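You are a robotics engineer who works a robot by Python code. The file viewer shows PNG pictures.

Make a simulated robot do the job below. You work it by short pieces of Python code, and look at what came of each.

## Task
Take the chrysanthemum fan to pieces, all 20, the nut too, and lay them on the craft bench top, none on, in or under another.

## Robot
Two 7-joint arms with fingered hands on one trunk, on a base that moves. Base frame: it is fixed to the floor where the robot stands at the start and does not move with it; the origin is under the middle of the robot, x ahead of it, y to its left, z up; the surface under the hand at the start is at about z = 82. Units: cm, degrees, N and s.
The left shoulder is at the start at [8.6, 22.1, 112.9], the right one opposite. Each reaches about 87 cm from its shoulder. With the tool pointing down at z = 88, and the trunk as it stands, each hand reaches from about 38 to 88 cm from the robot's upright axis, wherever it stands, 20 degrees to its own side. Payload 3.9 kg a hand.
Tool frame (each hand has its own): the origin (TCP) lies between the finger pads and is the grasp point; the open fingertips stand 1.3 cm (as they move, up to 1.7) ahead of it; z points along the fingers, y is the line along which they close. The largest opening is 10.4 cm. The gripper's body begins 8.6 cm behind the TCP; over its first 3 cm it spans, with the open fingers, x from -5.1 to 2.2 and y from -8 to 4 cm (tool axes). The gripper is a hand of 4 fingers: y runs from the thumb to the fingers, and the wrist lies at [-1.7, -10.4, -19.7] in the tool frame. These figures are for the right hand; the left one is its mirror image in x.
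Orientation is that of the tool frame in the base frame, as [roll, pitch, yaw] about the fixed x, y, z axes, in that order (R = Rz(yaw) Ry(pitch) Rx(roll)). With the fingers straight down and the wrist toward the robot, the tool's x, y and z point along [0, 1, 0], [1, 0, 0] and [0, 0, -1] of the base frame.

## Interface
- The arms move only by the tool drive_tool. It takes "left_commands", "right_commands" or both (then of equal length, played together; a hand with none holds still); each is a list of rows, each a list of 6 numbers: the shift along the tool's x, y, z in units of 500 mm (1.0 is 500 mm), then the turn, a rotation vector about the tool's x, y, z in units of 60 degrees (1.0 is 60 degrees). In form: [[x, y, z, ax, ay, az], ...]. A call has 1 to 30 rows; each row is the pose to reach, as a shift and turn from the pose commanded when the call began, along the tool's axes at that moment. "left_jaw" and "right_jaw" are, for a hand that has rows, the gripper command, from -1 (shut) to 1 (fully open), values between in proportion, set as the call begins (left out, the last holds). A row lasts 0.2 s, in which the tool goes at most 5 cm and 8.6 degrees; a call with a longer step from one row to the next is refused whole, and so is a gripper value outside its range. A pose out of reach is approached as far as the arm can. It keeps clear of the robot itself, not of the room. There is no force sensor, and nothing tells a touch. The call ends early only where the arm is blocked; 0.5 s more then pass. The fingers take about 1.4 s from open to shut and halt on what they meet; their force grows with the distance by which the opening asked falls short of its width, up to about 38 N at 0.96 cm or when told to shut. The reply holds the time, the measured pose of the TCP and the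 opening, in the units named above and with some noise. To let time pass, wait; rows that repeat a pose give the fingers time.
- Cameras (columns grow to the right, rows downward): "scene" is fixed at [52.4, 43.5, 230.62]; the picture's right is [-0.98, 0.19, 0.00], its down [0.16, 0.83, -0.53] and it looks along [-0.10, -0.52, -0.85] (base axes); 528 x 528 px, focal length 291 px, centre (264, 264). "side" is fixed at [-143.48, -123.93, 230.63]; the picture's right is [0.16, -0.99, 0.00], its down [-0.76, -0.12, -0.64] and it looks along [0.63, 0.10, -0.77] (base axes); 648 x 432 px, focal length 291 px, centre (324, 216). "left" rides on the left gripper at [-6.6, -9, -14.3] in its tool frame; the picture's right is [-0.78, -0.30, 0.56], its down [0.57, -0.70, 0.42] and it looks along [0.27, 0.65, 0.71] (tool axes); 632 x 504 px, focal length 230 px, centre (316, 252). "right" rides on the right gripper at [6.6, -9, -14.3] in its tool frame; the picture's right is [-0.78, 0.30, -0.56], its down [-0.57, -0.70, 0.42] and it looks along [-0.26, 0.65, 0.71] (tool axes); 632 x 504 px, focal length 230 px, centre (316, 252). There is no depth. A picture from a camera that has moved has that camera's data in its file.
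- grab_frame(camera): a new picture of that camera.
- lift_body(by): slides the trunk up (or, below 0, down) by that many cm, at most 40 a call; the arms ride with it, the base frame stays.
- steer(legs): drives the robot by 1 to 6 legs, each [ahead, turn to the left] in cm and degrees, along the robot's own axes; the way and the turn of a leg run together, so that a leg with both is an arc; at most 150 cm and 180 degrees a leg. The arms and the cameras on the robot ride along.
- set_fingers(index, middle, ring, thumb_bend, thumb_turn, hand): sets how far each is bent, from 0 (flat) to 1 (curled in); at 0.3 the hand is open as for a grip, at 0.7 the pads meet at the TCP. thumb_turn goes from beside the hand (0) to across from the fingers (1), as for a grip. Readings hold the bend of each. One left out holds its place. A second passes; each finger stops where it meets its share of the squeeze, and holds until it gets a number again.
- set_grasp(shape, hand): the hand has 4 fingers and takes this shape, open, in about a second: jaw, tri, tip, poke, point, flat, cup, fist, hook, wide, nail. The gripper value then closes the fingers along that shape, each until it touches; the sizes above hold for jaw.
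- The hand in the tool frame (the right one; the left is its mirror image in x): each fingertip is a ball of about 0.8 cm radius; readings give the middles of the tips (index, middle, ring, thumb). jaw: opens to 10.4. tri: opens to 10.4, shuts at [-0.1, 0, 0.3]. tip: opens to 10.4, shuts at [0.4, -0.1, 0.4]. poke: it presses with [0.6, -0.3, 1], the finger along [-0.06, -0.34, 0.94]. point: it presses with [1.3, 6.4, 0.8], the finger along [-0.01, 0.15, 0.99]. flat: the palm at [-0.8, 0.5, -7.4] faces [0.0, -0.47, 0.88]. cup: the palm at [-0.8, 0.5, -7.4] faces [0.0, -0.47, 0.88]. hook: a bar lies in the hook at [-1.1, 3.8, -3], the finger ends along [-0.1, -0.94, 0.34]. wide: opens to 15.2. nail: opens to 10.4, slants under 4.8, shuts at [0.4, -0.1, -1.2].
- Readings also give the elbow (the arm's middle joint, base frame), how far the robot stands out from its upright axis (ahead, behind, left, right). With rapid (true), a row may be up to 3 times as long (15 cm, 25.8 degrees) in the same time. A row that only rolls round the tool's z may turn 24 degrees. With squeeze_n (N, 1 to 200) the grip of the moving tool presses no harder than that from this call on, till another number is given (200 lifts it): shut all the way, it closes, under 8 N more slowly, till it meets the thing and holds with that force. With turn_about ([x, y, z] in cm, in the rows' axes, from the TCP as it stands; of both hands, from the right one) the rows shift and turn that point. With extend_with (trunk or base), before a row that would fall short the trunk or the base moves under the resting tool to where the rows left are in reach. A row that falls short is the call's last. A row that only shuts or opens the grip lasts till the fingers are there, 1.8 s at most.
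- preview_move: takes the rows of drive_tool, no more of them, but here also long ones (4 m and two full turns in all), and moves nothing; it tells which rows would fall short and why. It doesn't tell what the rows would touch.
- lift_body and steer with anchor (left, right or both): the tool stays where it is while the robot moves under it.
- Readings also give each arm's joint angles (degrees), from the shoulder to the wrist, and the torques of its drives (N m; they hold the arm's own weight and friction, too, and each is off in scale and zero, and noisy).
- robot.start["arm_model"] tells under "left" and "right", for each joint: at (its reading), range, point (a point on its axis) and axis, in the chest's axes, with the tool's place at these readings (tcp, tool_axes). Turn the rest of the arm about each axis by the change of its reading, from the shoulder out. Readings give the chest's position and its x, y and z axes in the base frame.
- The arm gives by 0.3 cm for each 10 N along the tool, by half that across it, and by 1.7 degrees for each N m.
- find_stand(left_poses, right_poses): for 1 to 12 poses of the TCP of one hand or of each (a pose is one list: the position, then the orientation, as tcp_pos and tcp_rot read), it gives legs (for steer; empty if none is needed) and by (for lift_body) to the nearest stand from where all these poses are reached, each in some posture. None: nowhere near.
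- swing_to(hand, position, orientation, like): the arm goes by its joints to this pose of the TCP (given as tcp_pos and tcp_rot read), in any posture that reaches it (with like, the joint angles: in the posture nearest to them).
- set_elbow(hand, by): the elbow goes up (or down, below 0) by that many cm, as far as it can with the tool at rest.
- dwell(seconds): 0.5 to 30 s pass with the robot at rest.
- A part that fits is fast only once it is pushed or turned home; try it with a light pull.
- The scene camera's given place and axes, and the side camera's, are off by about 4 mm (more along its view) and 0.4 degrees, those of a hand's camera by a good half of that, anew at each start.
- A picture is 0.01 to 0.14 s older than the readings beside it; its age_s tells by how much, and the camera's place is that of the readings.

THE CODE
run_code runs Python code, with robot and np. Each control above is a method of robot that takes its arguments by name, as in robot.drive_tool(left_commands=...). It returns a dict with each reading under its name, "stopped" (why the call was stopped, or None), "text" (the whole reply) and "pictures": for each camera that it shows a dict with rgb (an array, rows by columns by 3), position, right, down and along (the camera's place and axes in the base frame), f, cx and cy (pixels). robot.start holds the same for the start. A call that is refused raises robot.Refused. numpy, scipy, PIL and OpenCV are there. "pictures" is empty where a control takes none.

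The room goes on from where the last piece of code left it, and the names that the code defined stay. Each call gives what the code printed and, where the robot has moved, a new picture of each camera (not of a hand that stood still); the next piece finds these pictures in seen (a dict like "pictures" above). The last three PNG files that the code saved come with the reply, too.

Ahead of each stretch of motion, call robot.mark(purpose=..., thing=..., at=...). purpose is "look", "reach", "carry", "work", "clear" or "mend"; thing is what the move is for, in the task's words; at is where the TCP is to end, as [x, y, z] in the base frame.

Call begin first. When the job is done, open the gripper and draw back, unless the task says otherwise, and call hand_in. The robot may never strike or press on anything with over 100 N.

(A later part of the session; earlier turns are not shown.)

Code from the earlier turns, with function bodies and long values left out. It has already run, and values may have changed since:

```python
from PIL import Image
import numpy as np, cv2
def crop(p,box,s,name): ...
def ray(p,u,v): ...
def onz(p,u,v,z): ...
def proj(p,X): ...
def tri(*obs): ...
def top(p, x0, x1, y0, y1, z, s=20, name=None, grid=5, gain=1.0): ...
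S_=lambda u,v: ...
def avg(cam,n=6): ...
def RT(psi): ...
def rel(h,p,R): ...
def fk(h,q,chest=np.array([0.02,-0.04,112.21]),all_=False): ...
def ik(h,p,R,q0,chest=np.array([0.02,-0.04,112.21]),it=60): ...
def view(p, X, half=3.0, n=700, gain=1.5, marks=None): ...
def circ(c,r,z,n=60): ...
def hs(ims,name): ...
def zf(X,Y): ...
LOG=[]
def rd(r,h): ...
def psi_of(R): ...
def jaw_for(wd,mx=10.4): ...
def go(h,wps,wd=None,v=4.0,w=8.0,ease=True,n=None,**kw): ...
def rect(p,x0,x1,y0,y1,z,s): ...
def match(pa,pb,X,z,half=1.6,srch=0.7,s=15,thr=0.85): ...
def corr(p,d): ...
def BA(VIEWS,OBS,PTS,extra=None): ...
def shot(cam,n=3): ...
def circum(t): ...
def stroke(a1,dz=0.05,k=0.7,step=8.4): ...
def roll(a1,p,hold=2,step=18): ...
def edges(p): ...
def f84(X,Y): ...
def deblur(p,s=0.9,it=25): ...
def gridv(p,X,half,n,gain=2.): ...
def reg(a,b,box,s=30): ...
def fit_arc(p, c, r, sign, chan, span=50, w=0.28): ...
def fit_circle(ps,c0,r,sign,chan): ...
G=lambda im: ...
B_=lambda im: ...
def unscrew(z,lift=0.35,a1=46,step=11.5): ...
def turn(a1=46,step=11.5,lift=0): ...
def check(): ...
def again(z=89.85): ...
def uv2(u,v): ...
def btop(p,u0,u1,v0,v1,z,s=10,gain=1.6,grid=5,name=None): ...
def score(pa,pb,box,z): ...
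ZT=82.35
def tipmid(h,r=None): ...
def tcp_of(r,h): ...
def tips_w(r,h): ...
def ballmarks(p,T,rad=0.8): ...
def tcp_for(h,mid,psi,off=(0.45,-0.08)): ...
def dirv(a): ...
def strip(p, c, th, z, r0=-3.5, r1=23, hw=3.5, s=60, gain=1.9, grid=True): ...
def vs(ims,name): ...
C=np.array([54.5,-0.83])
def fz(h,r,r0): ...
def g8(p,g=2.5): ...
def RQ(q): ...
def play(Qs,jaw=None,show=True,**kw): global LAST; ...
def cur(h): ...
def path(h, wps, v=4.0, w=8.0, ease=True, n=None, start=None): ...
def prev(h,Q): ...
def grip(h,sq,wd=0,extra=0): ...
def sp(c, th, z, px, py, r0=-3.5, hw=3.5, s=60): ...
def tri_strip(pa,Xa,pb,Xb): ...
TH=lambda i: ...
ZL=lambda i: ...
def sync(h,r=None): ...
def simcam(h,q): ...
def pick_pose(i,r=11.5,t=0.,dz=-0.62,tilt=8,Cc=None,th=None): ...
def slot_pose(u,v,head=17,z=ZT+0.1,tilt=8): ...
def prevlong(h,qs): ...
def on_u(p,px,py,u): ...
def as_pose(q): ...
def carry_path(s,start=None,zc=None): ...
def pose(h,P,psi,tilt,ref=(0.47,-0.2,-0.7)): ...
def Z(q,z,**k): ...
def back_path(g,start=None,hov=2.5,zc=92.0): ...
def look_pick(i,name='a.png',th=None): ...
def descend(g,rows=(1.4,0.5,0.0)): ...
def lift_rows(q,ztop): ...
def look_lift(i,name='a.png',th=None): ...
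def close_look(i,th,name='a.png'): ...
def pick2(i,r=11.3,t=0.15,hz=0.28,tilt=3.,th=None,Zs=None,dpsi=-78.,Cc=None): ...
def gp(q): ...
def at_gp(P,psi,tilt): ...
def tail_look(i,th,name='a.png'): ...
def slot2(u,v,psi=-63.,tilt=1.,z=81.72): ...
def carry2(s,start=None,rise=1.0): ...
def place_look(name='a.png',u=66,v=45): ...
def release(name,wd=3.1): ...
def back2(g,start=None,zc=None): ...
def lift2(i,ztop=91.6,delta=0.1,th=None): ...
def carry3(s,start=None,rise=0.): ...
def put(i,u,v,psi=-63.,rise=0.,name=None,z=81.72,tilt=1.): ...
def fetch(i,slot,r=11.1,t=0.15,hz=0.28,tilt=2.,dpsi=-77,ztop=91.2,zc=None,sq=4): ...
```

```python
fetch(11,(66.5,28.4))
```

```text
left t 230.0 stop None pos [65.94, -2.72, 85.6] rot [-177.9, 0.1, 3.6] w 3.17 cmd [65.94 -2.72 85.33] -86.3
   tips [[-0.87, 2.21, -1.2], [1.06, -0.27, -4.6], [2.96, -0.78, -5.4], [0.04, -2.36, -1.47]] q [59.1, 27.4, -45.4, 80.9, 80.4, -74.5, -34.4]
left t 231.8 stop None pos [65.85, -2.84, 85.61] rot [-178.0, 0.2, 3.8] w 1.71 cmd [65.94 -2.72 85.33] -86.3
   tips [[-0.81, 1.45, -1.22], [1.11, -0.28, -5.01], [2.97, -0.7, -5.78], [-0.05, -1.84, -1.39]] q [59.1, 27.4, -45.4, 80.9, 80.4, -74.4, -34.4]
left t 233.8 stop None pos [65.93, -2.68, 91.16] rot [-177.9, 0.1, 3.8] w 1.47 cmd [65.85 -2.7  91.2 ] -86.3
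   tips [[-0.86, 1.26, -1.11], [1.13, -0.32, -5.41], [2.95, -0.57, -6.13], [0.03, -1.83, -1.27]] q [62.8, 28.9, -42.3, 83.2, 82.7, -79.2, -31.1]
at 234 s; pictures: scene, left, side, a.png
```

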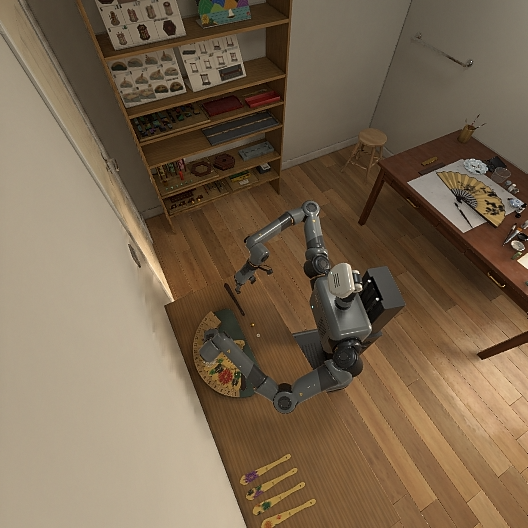

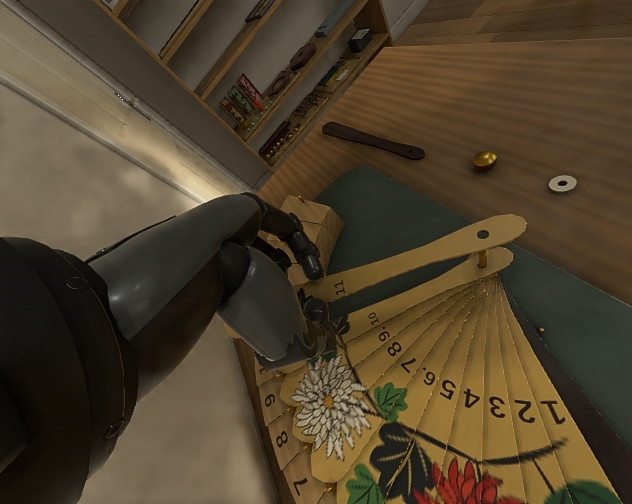

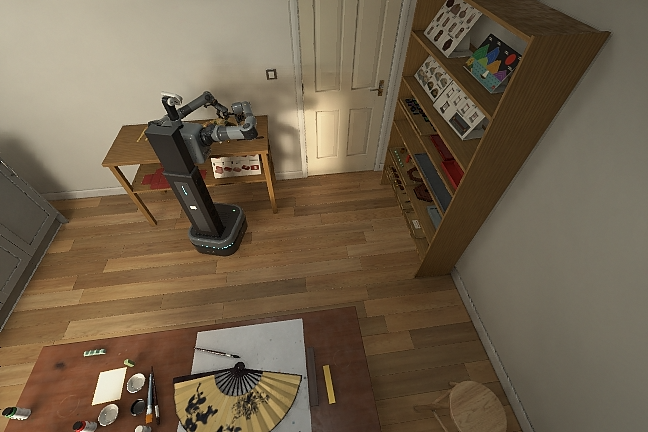

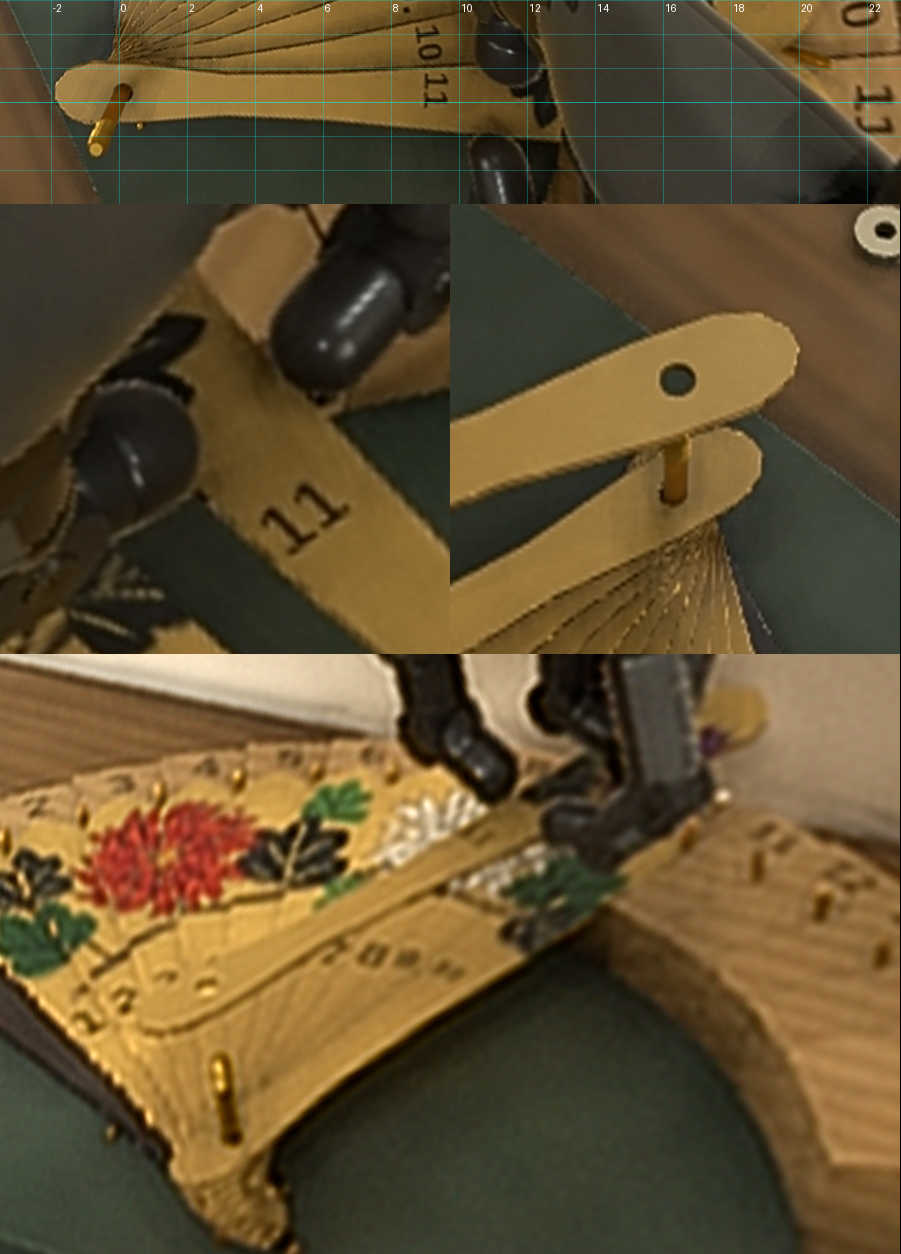

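```python
def leaf_edges(p,u,v,half=2.6):
    vv=np.arange(v-half,v+half,0.02);uu=np.arange(u-0.3,u+0.31,0.1)
    pts=np.array([[np.r_[uv2(a,b),ZT+0.24] for b in vv] for a in uu])
    uv=proj(p,pts).astype(np.float32)-.5
    g=cv2.remap(p['rgb'].astype(np.float32),uv[...,0],uv[...,1],cv2.INTER_LINEAR)[...,1].mean(0)
    th=(np.percentile(g,15)+np.percentile(g,92))/2;m=g>th
    k=np.flatnonzero(np.diff(np.r_[0,m,0]));runs=list(zip(k[::2],k[1::2]))
    a,b=max(runs,key=lambda x:x[1]-x[0]);return vv[a]+(b-a)*0.01,(b-a)*0.02
def put(i,u,v,psi=-63.,rise=0.,name=None,z=81.72,tilt=1.):
    name=name or f'leaf {i}'
    s=slot2(u,v,psi,tilt,z);Q=carry3(s,rise=rise);tx=prev('left',Q);assert 'every row' in tx,tx
    robot.mark(purpose='carry',thing=name,at=[float(x) for x in s[:3]])
    r=play({'left':Q});assert not r['stopped']
    p=shot('left',2);a=np.array(btop(p,u-17,u+13,v-12,v+18,ZT+0.24,s=14,gain=1.3));e0=leaf_edges(p,u-3.3,v+0.4)
    r=release(name)
    p=shot('left',2);b=np.array(btop(p,u-17,u+13,v-12,v+18,ZT+0.24,s=14,gain=1.3));e1=leaf_edges(p,u-3.3,v+0.4)
    hs([a,b],'b.png');print('edges',np.round(e0,2),np.round(e1,2))
    return abs(e1[0]-e0[0]-0.15)<0.45 and 1.45<e1[1]<1.92
if put(11,66.5,28.4): fetch(10,(66.5,23.0))
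```

```text
left t 237.5 stop None pos [55.89, 46.62, 81.71] rot [-179.1, 0.0, 27.1] w 1.47 cmd [55.82 46.55 81.72] -63.0
   tips [[-0.86, 1.26, -1.11], [1.13, -0.32, -5.41], [2.95, -0.57, -6.13], [0.01, -1.75, -1.27]] q [9.2, 70.6, -3.0, 87.8, 102.6, -78.0, -63.1]
left t 239.8 stop None pos [55.91, 46.55, 84.41] rot [-179.1, -0.1, 27.1] w 3.14 cmd [55.82 46.55 84.32] -63.0
   tips [[-0.86, 2.2, -1.15], [1.11, -0.48, -4.57], [3.03, -0.74, -5.39], [0.03, -2.39, -1.27]] q [9.5, 72.5, -1.0, 89.1, 104.0, -79.9, -61.2]
edges [28.72  1.6 ] [28.68  1.56]
left t 243.2 stop None pos [65.93, -1.07, 85.34] rot [-178.0, -0.3, 12.2] w 3.16 cmd [66.1  -1.01 85.09] -77.8
   tips [[-0.86, 2.2, -1.15], [1.11, -0.48, -4.57], [3.03, -0.74, -5.39], [-0.09, -2.46, -1.38]] q [55.6, 31.0, -45.3, 86.8, 75.7, -71.5, -25.2]
left t 244.9 stop None pos [65.97, -1.07, 85.36] rot [-178.0, -0.2, 12.1] w 1.78 cmd [66.1  -1.01 85.09] -77.8
   tips [[-0.92, 1.53, -1.18], [1.14, -0.23, -5.02], [2.93, -0.76, -5.82], [-0.09, -1.72, -1.42]] q [55.7, 31.0, -45.3, 86.8, 75.7, -71.5, -25.2]
left t 246.9 stop None pos [66.06, -1.09, 91.24] rot [-178.0, -0.1, 12.1] w 1.51 cmd [66.  -1.  91.2] -77.8
   tips [[-0.76, 1.39, -1.13], [1.08, -0.28, -5.38], [2.91, -0.61, -6.08], [-0.12, -1.65, -1.3]] q [59.9, 32.2, -42.1, 88.7, 78.4, -76.7, -22.1]
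at 247 s; pictures: scene, left, side, b.png, a.png
```

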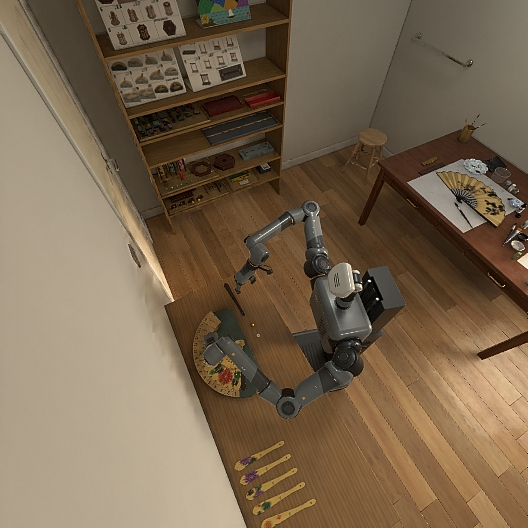

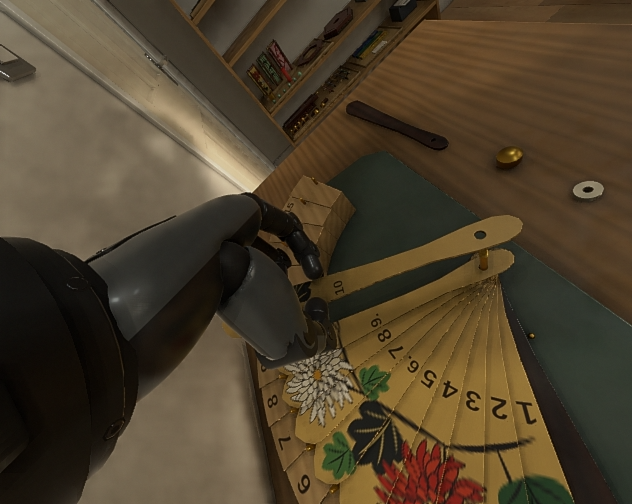

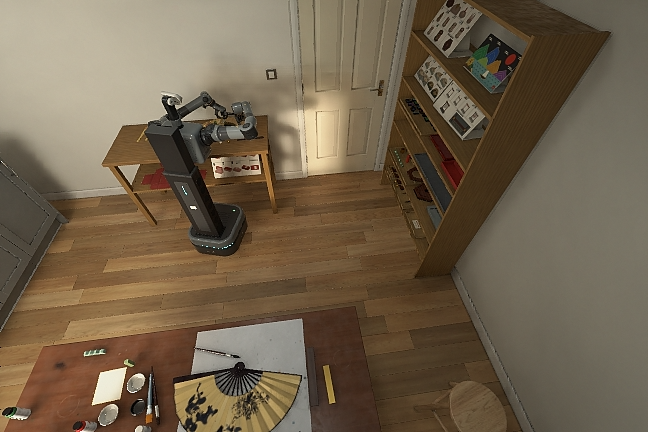

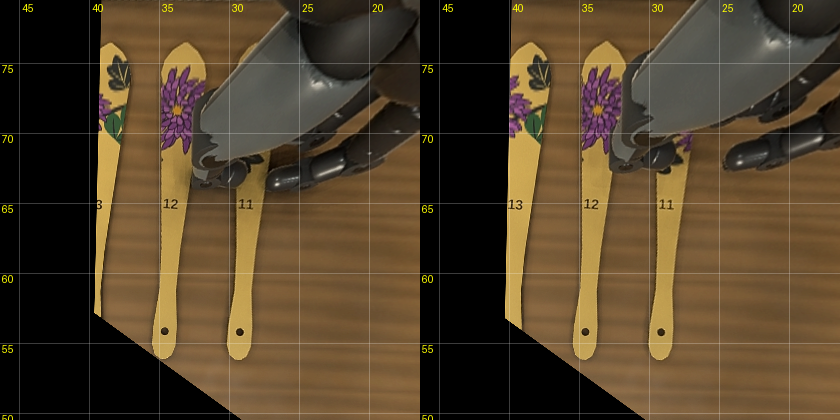

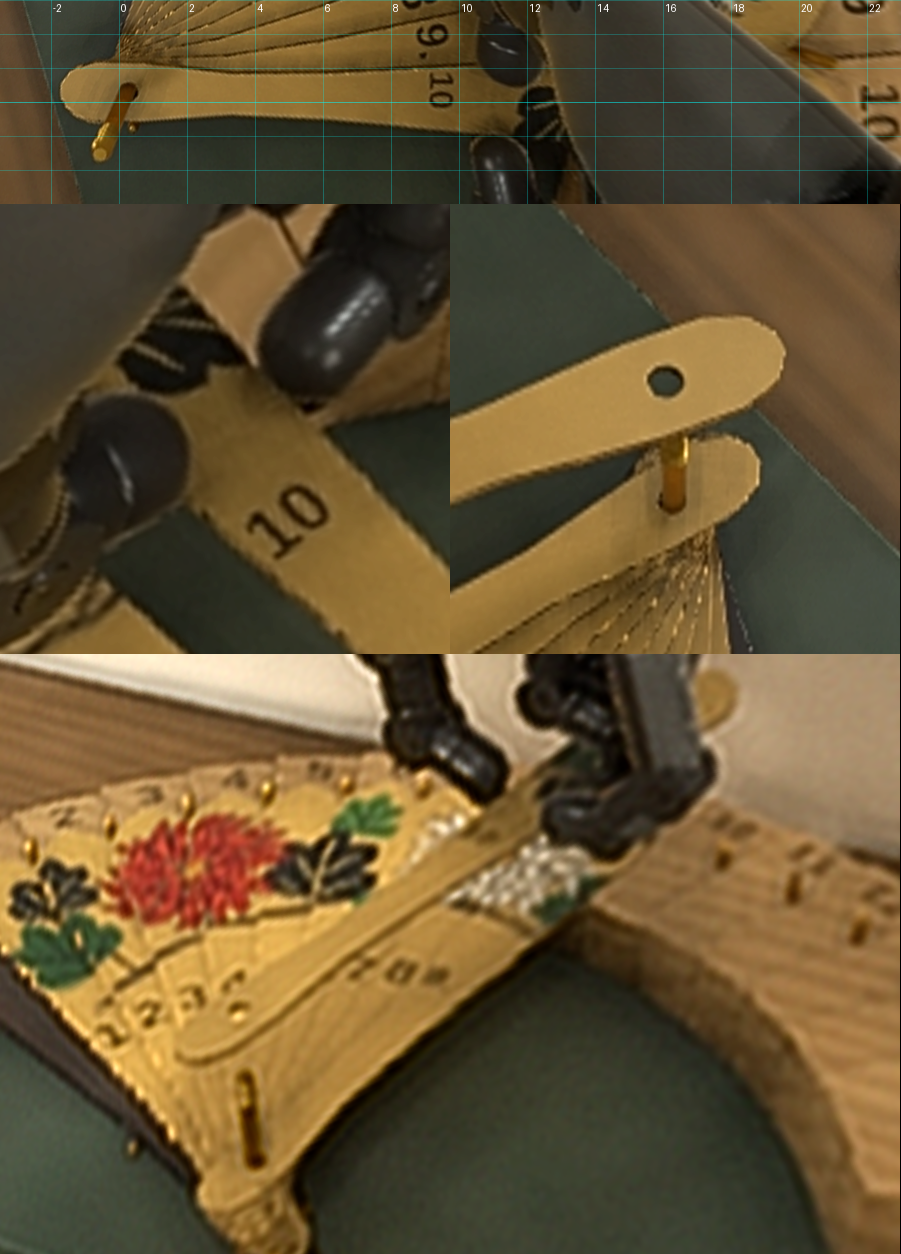

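```python
if put(10,66.5,23.1): fetch(9,(66.5,17.8))
```

```text
left t 250.4 stop None pos [57.31, 41.64, 81.56] rot [-178.9, 0.1, 27.1] w 1.51 cmd [57.37 41.48 81.72] -63.0
   tips [[-0.76, 1.39, -1.13], [1.08, -0.28, -5.38], [2.91, -0.61, -6.08], [-0.12, -1.65, -1.3]] q [12.0, 69.8, -7.5, 93.6, 100.1, -74.5, -55.9]
left t 252.6 stop None pos [57.28, 41.5, 84.28] rot [-178.9, 0.0, 27.1] w 3.13 cmd [57.37 41.48 84.32] -63.0
   tips [[-0.84, 2.25, -1.25], [1.14, -0.4, -4.61], [2.99, -0.76, -5.47], [-0.08, -2.38, -1.36]] q [12.2, 71.6, -5.3, 95.3, 101.5, -76.2, -54.0]
edges [23.47  1.58] [23.46  1.56]
left t 255.7 stop None pos [66.13, 0.73, 85.09] rot [-178.3, 0.0, 20.8] w 3.15 cmd [66.    0.71 84.84] -69.3
   tips [[-0.84, 2.25, -1.25], [1.14, -0.4, -4.61], [2.99, -0.76, -5.47], [-0.15, -2.42, -1.45]] q [52.5, 34.2, -45.1, 91.8, 70.9, -69.3, -15.6]
left t 257.6 stop None pos [66.03, 0.67, 85.06] rot [-178.3, 0.1, 20.8] w 1.69 cmd [66.    0.71 84.84] -69.3
   tips [[-0.87, 1.48, -1.24], [1.13, -0.41, -5.1], [3.02, -0.73, -5.85], [0.07, -1.65, -1.39]] q [52.5, 34.2, -45.1, 92.0, 70.8, -69.3, -15.4]
left t 259.6 stop None pos [65.81, 0.78, 91.27] rot [-178.2, 0.1, 20.8] w 1.54 cmd [65.9  0.7 91.2] -69.3
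   tips [[-0.78, 1.4, -1.16], [1.05, -0.44, -5.41], [3.07, -0.64, -6.15], [-0.02, -1.72, -1.31]] q [56.7, 35.6, -41.7, 94.5, 73.9, -74.9, -12.4]
at 260 s; pictures: scene, left, side, b.png, a.png
```

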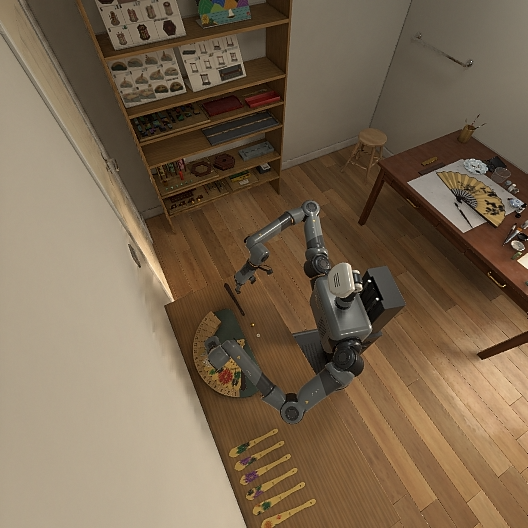

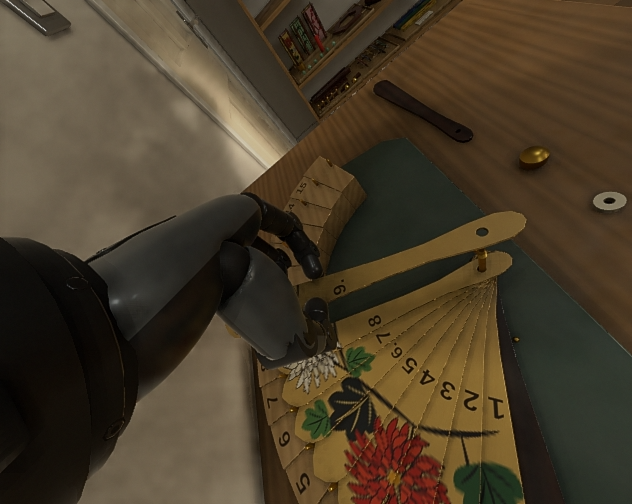

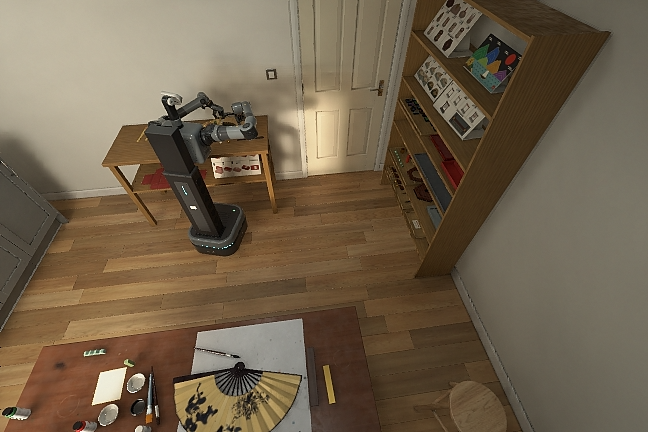

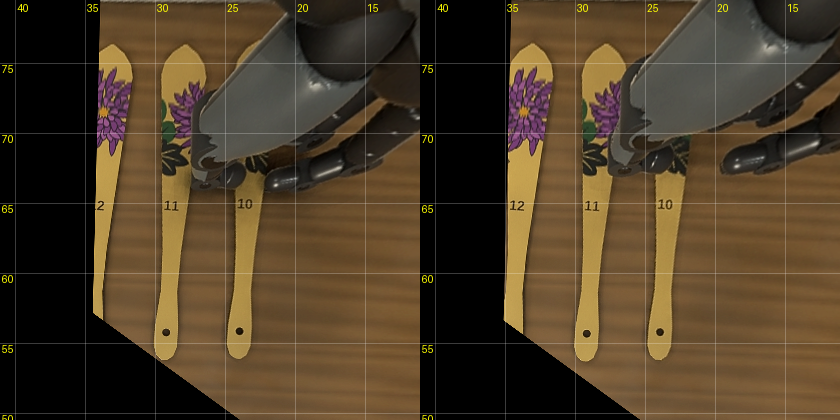

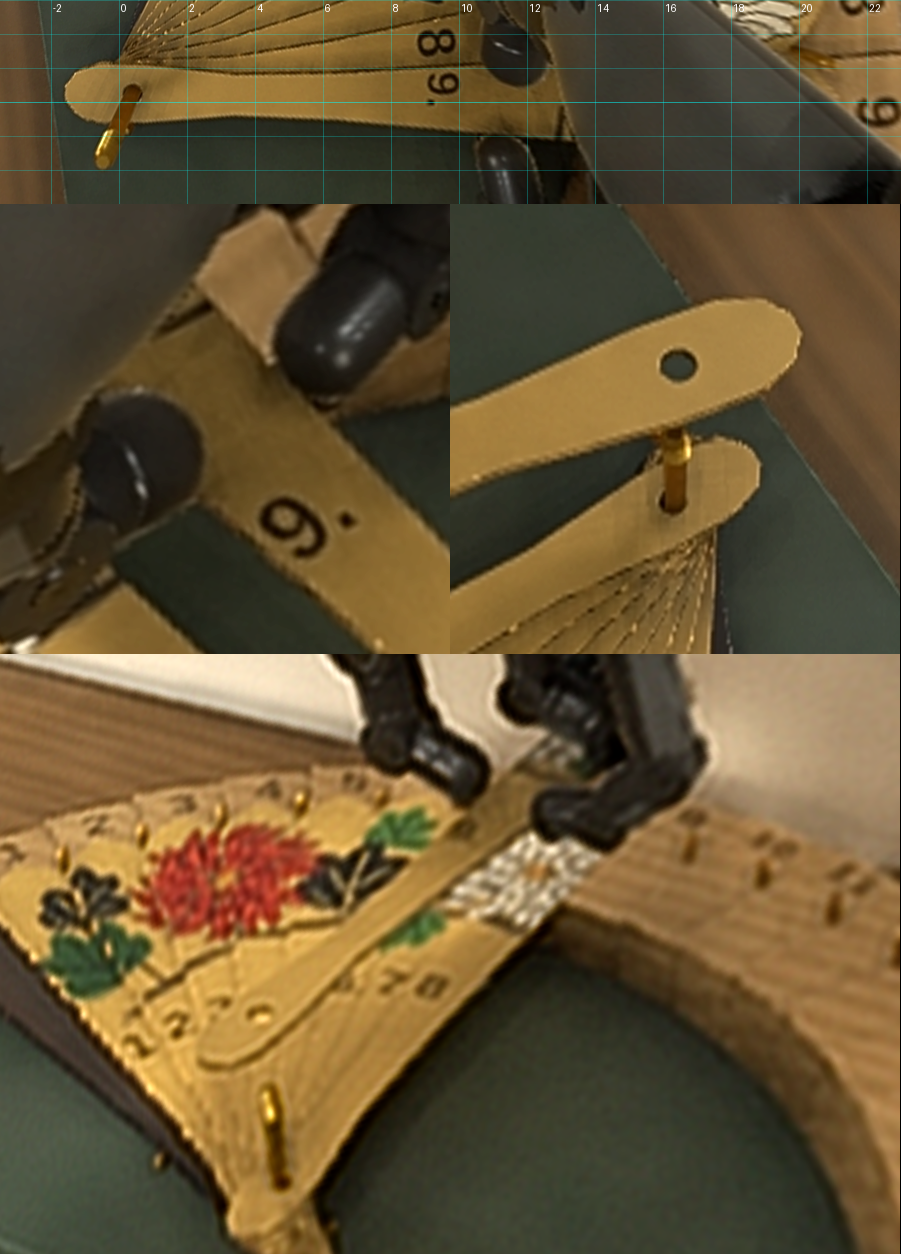

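```python
if put(9,66.5,17.9): fetch(8,(66.5,12.7),zc=90.3)
```

```text
left t 262.9 stop None pos [58.83, 36.6, 81.71] rot [-179.1, 0.2, 26.8] w 1.53 cmd [58.89 36.51 81.72] -63.0
   tips [[-0.78, 1.4, -1.16], [1.05, -0.44, -5.41], [3.07, -0.64, -6.15], [-0.02, -1.72, -1.31]] q [15.5, 66.8, -11.6, 97.9, 95.7, -72.4, -49.2]
left t 265.2 stop None pos [58.89, 36.58, 84.33] rot [-179.1, 0.1, 26.9] w 3.14 cmd [58.89 36.51 84.32] -63.0
   tips [[-0.89, 2.17, -1.2], [1.08, -0.41, -4.66], [3.02, -0.73, -5.48], [-0.02, -2.43, -1.33]] q [16.3, 68.5, -9.8, 99.3, 97.1, -74.3, -47.3]
edges [18.17  1.62] [18.16  1.6 ]
left t 268.0 stop None pos [65.62, 2.53, 84.84] rot [-177.9, -0.1, 29.4] w 3.16 cmd [65.64  2.39 84.6 ] -60.8
   tips [[-0.89, 2.17, -1.2], [1.08, -0.41, -4.66], [3.02, -0.73, -5.48], [-0.12, -2.4, -1.39]] q [49.2, 37.1, -44.8, 97.3, 64.7, -68.3, -5.3]
left t 269.9 stop None pos [65.58, 2.33, 84.76] rot [-178.1, 0.0, 29.4] w 1.99 cmd [65.64  2.39 84.6 ] -60.8
   tips [[-0.96, 1.59, -1.38], [1.09, -0.34, -5.01], [3.04, -0.75, -5.83], [-0.09, -1.75, -1.51]] q [49.2, 37.0, -44.8, 97.3, 64.7, -68.2, -5.3]
left t 272.2 stop None pos [65.48, 2.37, 91.2] rot [-178.1, 0.1, 29.3] w 0.0 cmd [65.55  2.37 91.2 ] -60.8
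   tips [[-0.67, 0.32, -1.15], [1.09, -0.4, -4.88], [3.01, -0.72, -5.71], [0.0, -0.73, -1.24]] q [53.9, 38.4, -41.1, 99.7, 68.8, -74.5, -2.7]
at 272 s; pictures: scene, left, side, b.png, a.png
```

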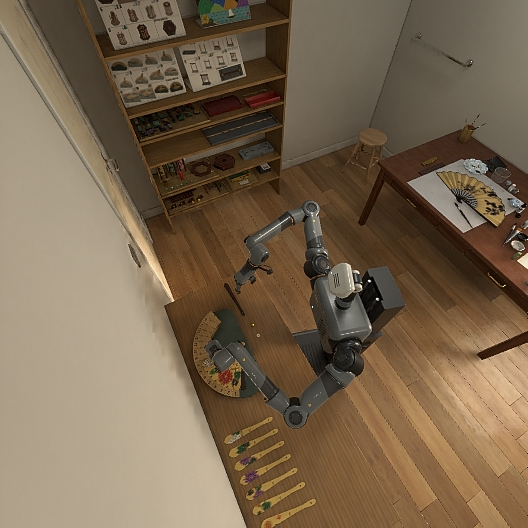

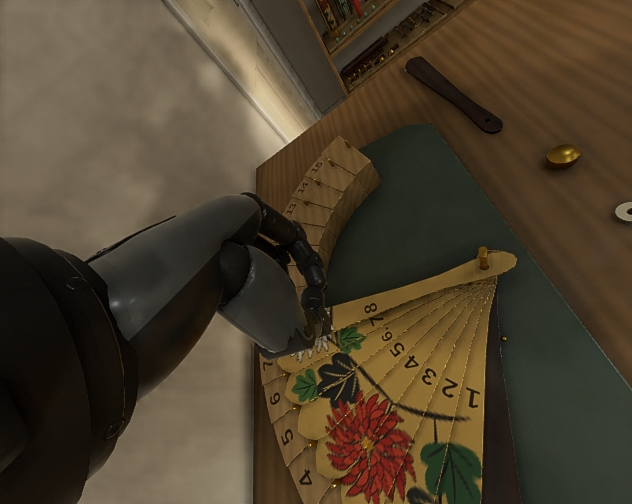

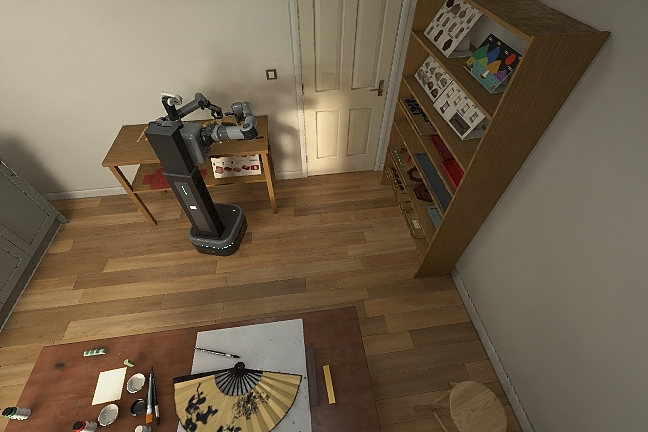

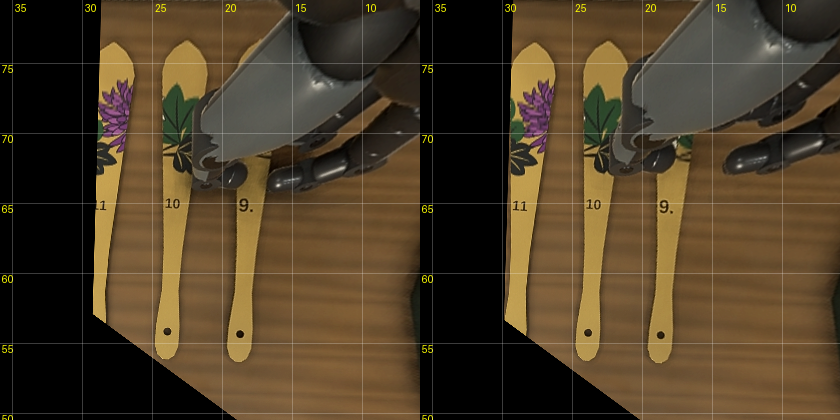

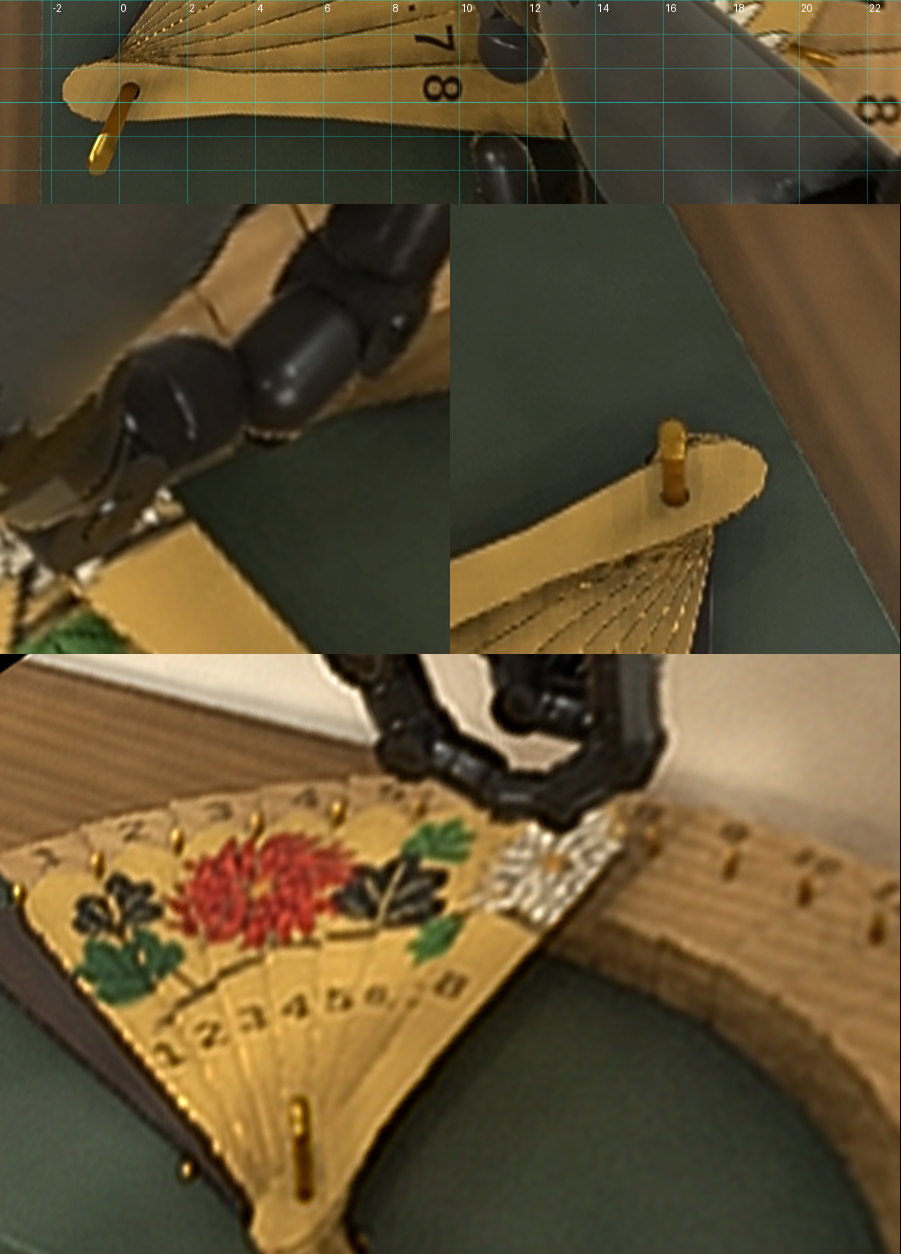

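```python
p=shot('left',5);pr=shot('right',10)
a=strip(p,C,TH(8),ZL(8),s=50,gain=1.9,hw=4.5)
b=Image.fromarray(view(deblur(pr),np.r_[C+12*dirv(TH(8)),86.],7.0,1000,gain=1.4)['rgb'][150:850])
vs([a,b],'a.png')
ps=shot('scene',4)
for r in LOG[-30:]:
    print(r['clock'],r['left_tcp_pos'],r['left_gripper_width'],r['left_fingertips'][0],r['left_fingertips'][3])
```

```text
195.4 [50.99, 62.0, 81.7] 1.46 [-0.77, 1.2, -1.13] [0.01, -1.84, -1.25]
197.6 [51.06, 62.04, 84.16] 3.08 [-0.97, 2.33, -1.0] [0.0, -2.37, -1.27]
201.8 [64.84, -5.91, 86.14] 3.1 [-0.97, 2.33, -1.0] [0.0, -2.37, -1.27]
203.5 [64.86, -6.01, 86.14] 1.7 [-0.82, 1.45, -1.15] [0.01, -1.81, -1.46]
205.5 [64.78, -6.09, 91.65] 1.5 [-0.79, 1.31, -1.21] [0.06, -1.81, -1.24]
210.2 [52.58, 56.86, 81.66] 1.5 [-0.79, 1.31, -1.21] [0.06, -1.81, -1.24]
212.4 [52.66, 56.87, 84.42] 3.12 [-0.85, 2.21, -1.21] [-0.01, -2.47, -1.27]
216.5 [65.53, -4.4, 85.79] 3.12 [-0.85, 2.21, -1.21] [0.07, -2.38, -1.41]
218.0 [65.55, -4.55, 85.93] 1.53 [-0.77, 1.31, -1.19] [-0.09, -1.97, -1.31]
219.8 [65.33, -4.51, 91.25] 1.42 [-0.77, 1.31, -1.19] [-0.11, -1.78, -1.31]
224.0 [54.26, 51.61, 81.65] 1.41 [-0.77, 1.31, -1.19] [-0.11, -1.78, -1.31]
226.2 [54.18, 51.65, 84.37] 3.14 [-0.87, 2.21, -1.2] [0.02, -2.39, -1.19]
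230.0 [65.94, -2.72, 85.6] 3.17 [-0.87, 2.21, -1.2] [0.04, -2.36, -1.47]
231.8 [65.85, -2.84, 85.61] 1.71 [-0.81, 1.45, -1.22] [-0.05, -1.84, -1.39]
233.8 [65.93, -2.68, 91.16] 1.47 [-0.86, 1.26, -1.11] [0.03, -1.83, -1.27]
237.5 [55.89, 46.62, 81.71] 1.47 [-0.86, 1.26, -1.11] [0.01, -1.75, -1.27]
239.8 [55.91, 46.55, 84.41] 3.14 [-0.86, 2.2, -1.15] [0.03, -2.39, -1.27]
243.2 [65.93, -1.07, 85.34] 3.16 [-0.86, 2.2, -1.15] [-0.09, -2.46, -1.38]
244.9 [65.97, -1.07, 85.36] 1.78 [-0.92, 1.53, -1.18] [-0.09, -1.72, -1.42]
246.9 [66.06, -1.09, 91.24] 1.51 [-0.76, 1.39, -1.13] [-0.12, -1.65, -1.3]
250.4 [57.31, 41.64, 81.56] 1.51 [-0.76, 1.39, -1.13] [-0.12, -1.65, -1.3]
252.6 [57.28, 41.5, 84.28] 3.13 [-0.84, 2.25, -1.25] [-0.08, -2.38, -1.36]
255.7 [66.13, 0.73, 85.09] 3.15 [-0.84, 2.25, -1.25] [-0.15, -2.42, -1.45]
257.6 [66.03, 0.67, 85.06] 1.69 [-0.87, 1.48, -1.24] [0.07, -1.65, -1.39]
259.6 [65.81, 0.78, 91.27] 1.54 [-0.78, 1.4, -1.16] [-0.02, -1.72, -1.31]
262.9 [58.83, 36.6, 81.71] 1.53 [-0.78, 1.4, -1.16] [-0.02, -1.72, -1.31]
265.2 [58.89, 36.58, 84.33] 3.14 [-0.89, 2.17, -1.2] [-0.02, -2.43, -1.33]
268.0 [65.62, 2.53, 84.84] 3.16 [-0.89, 2.17, -1.2] [-0.12, -2.4, -1.39]
269.9 [65.58, 2.33, 84.76] 1.99 [-0.96, 1.59, -1.38] [-0.09, -1.75, -1.51]
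272.2 [65.48, 2.37, 91.2] 0.0 [-0.67, 0.32, -1.15] [0.0, -0.73, -1.24]
at 272 s; pictures: a.png
```

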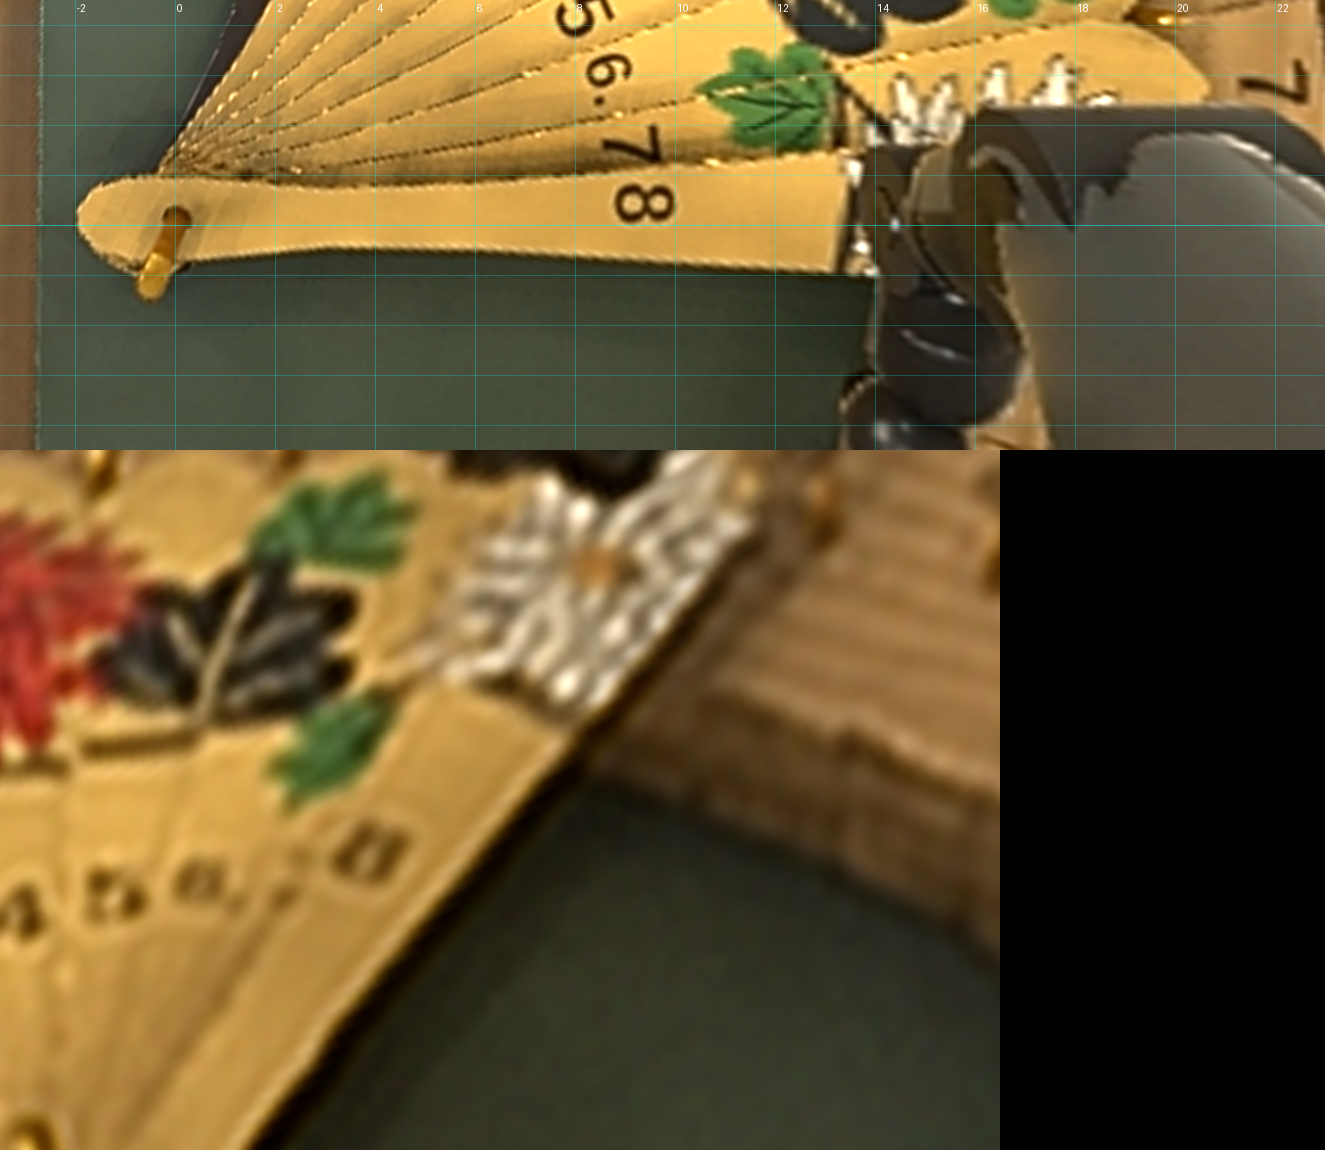

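```python
prd=deblur(pr)
ims=[]
for z in (85.7,86.0,86.3,86.6,86.9):
    a=np.array(strip(p,C,TH(8),z,r0=6.5,r1=14.5,hw=4.5,s=36,gain=1.9));b=np.array(strip(prd,C,TH(8),z,r0=6.5,r1=14.5,hw=4.5,s=36,gain=1.3))
    ims.append(np.vstack([a,b]))
Image.fromarray(np.hstack(ims)).save('a.png');print(ZL(8),ZL(7),ZL(6))
for q_ in(p,pr):
    o=np.array(q_['position']);print((o[:2]-C)@dirv(TH(8)),(o[:2]-C)@dirv(TH(8)+90),o[2])
```

```text
85.958 85.71199999999999 85.466
3.1559325510541125 6.970409895006247 106.0061702400745
-22.40834378526196 -15.876452254424791 114.33865432419537
at 272 s; pictures: a.png
```

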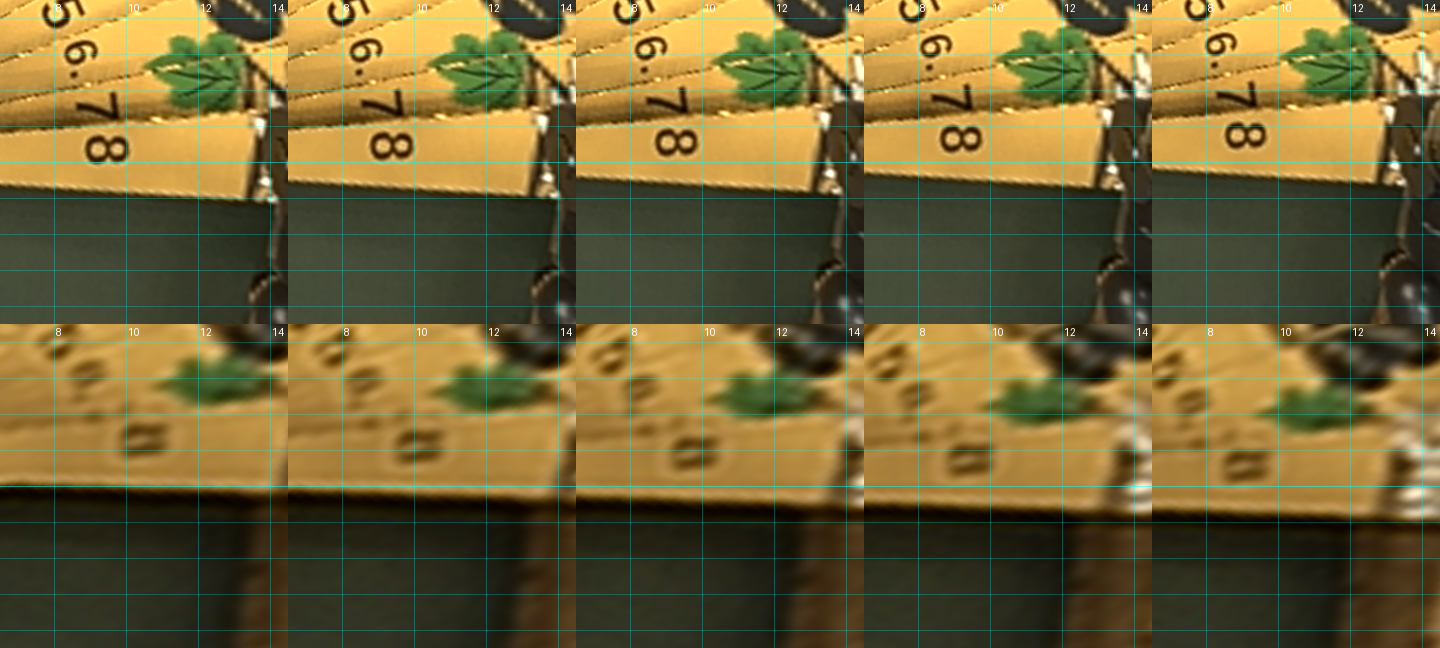

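```python
th8=TH(8)+2.9
g=pick2(8,r=11.1,t=0.12,hz=86.87,Zs=0.,tilt=5.6,th=th8,dpsi=-77);print(g.round(2))
robot.mark(purpose='mend',thing='leaf 8',at=[float(x) for x in g[:3]])
Q=path('left',[tuple(Z(g,g[2]+2.2))+(1.3,),tuple(Z(g,g[2]+0.5))+(1.2,),tuple(g)+(0.7,)],w=4)
r=play({'left':Q},{'left':jaw_for(3.1)})
p0,pr0=close_look(8,th8,'a.png')
r=grip('left',4,wd=0)
p1,pr1=close_look(8,th8,'b.png')
```

```text
[ 65.45   2.97  85.32 -57.9    5.6 ]
left t 273.7 stop None pos [65.5, 2.78, 85.2] rot [-174.4, 0.3, 32.2] w 3.04 cmd [65.45  2.97 85.32] -57.9
   tips [[-0.88, 2.21, -1.17], [1.09, -0.45, -4.71], [2.98, -0.73, -5.45], [0.0, -2.41, -1.21]] q [50.9, 36.9, -45.4, 97.1, 63.7, -72.1, -1.0]
left t 274.8 stop None pos [65.5, 2.79, 85.24] rot [-174.5, 0.3, 32.2] w 1.86 cmd [65.45  2.97 85.32] -57.9
   tips [[-0.83, 1.5, -1.21], [1.14, -0.45, -4.95], [3.04, -0.65, -5.6], [-0.03, -1.87, -1.41]] q [50.9, 36.9, -45.4, 97.2, 63.7, -72.1, -1.0]
at 275 s; pictures: scene, left, side, a.png, b.png
```

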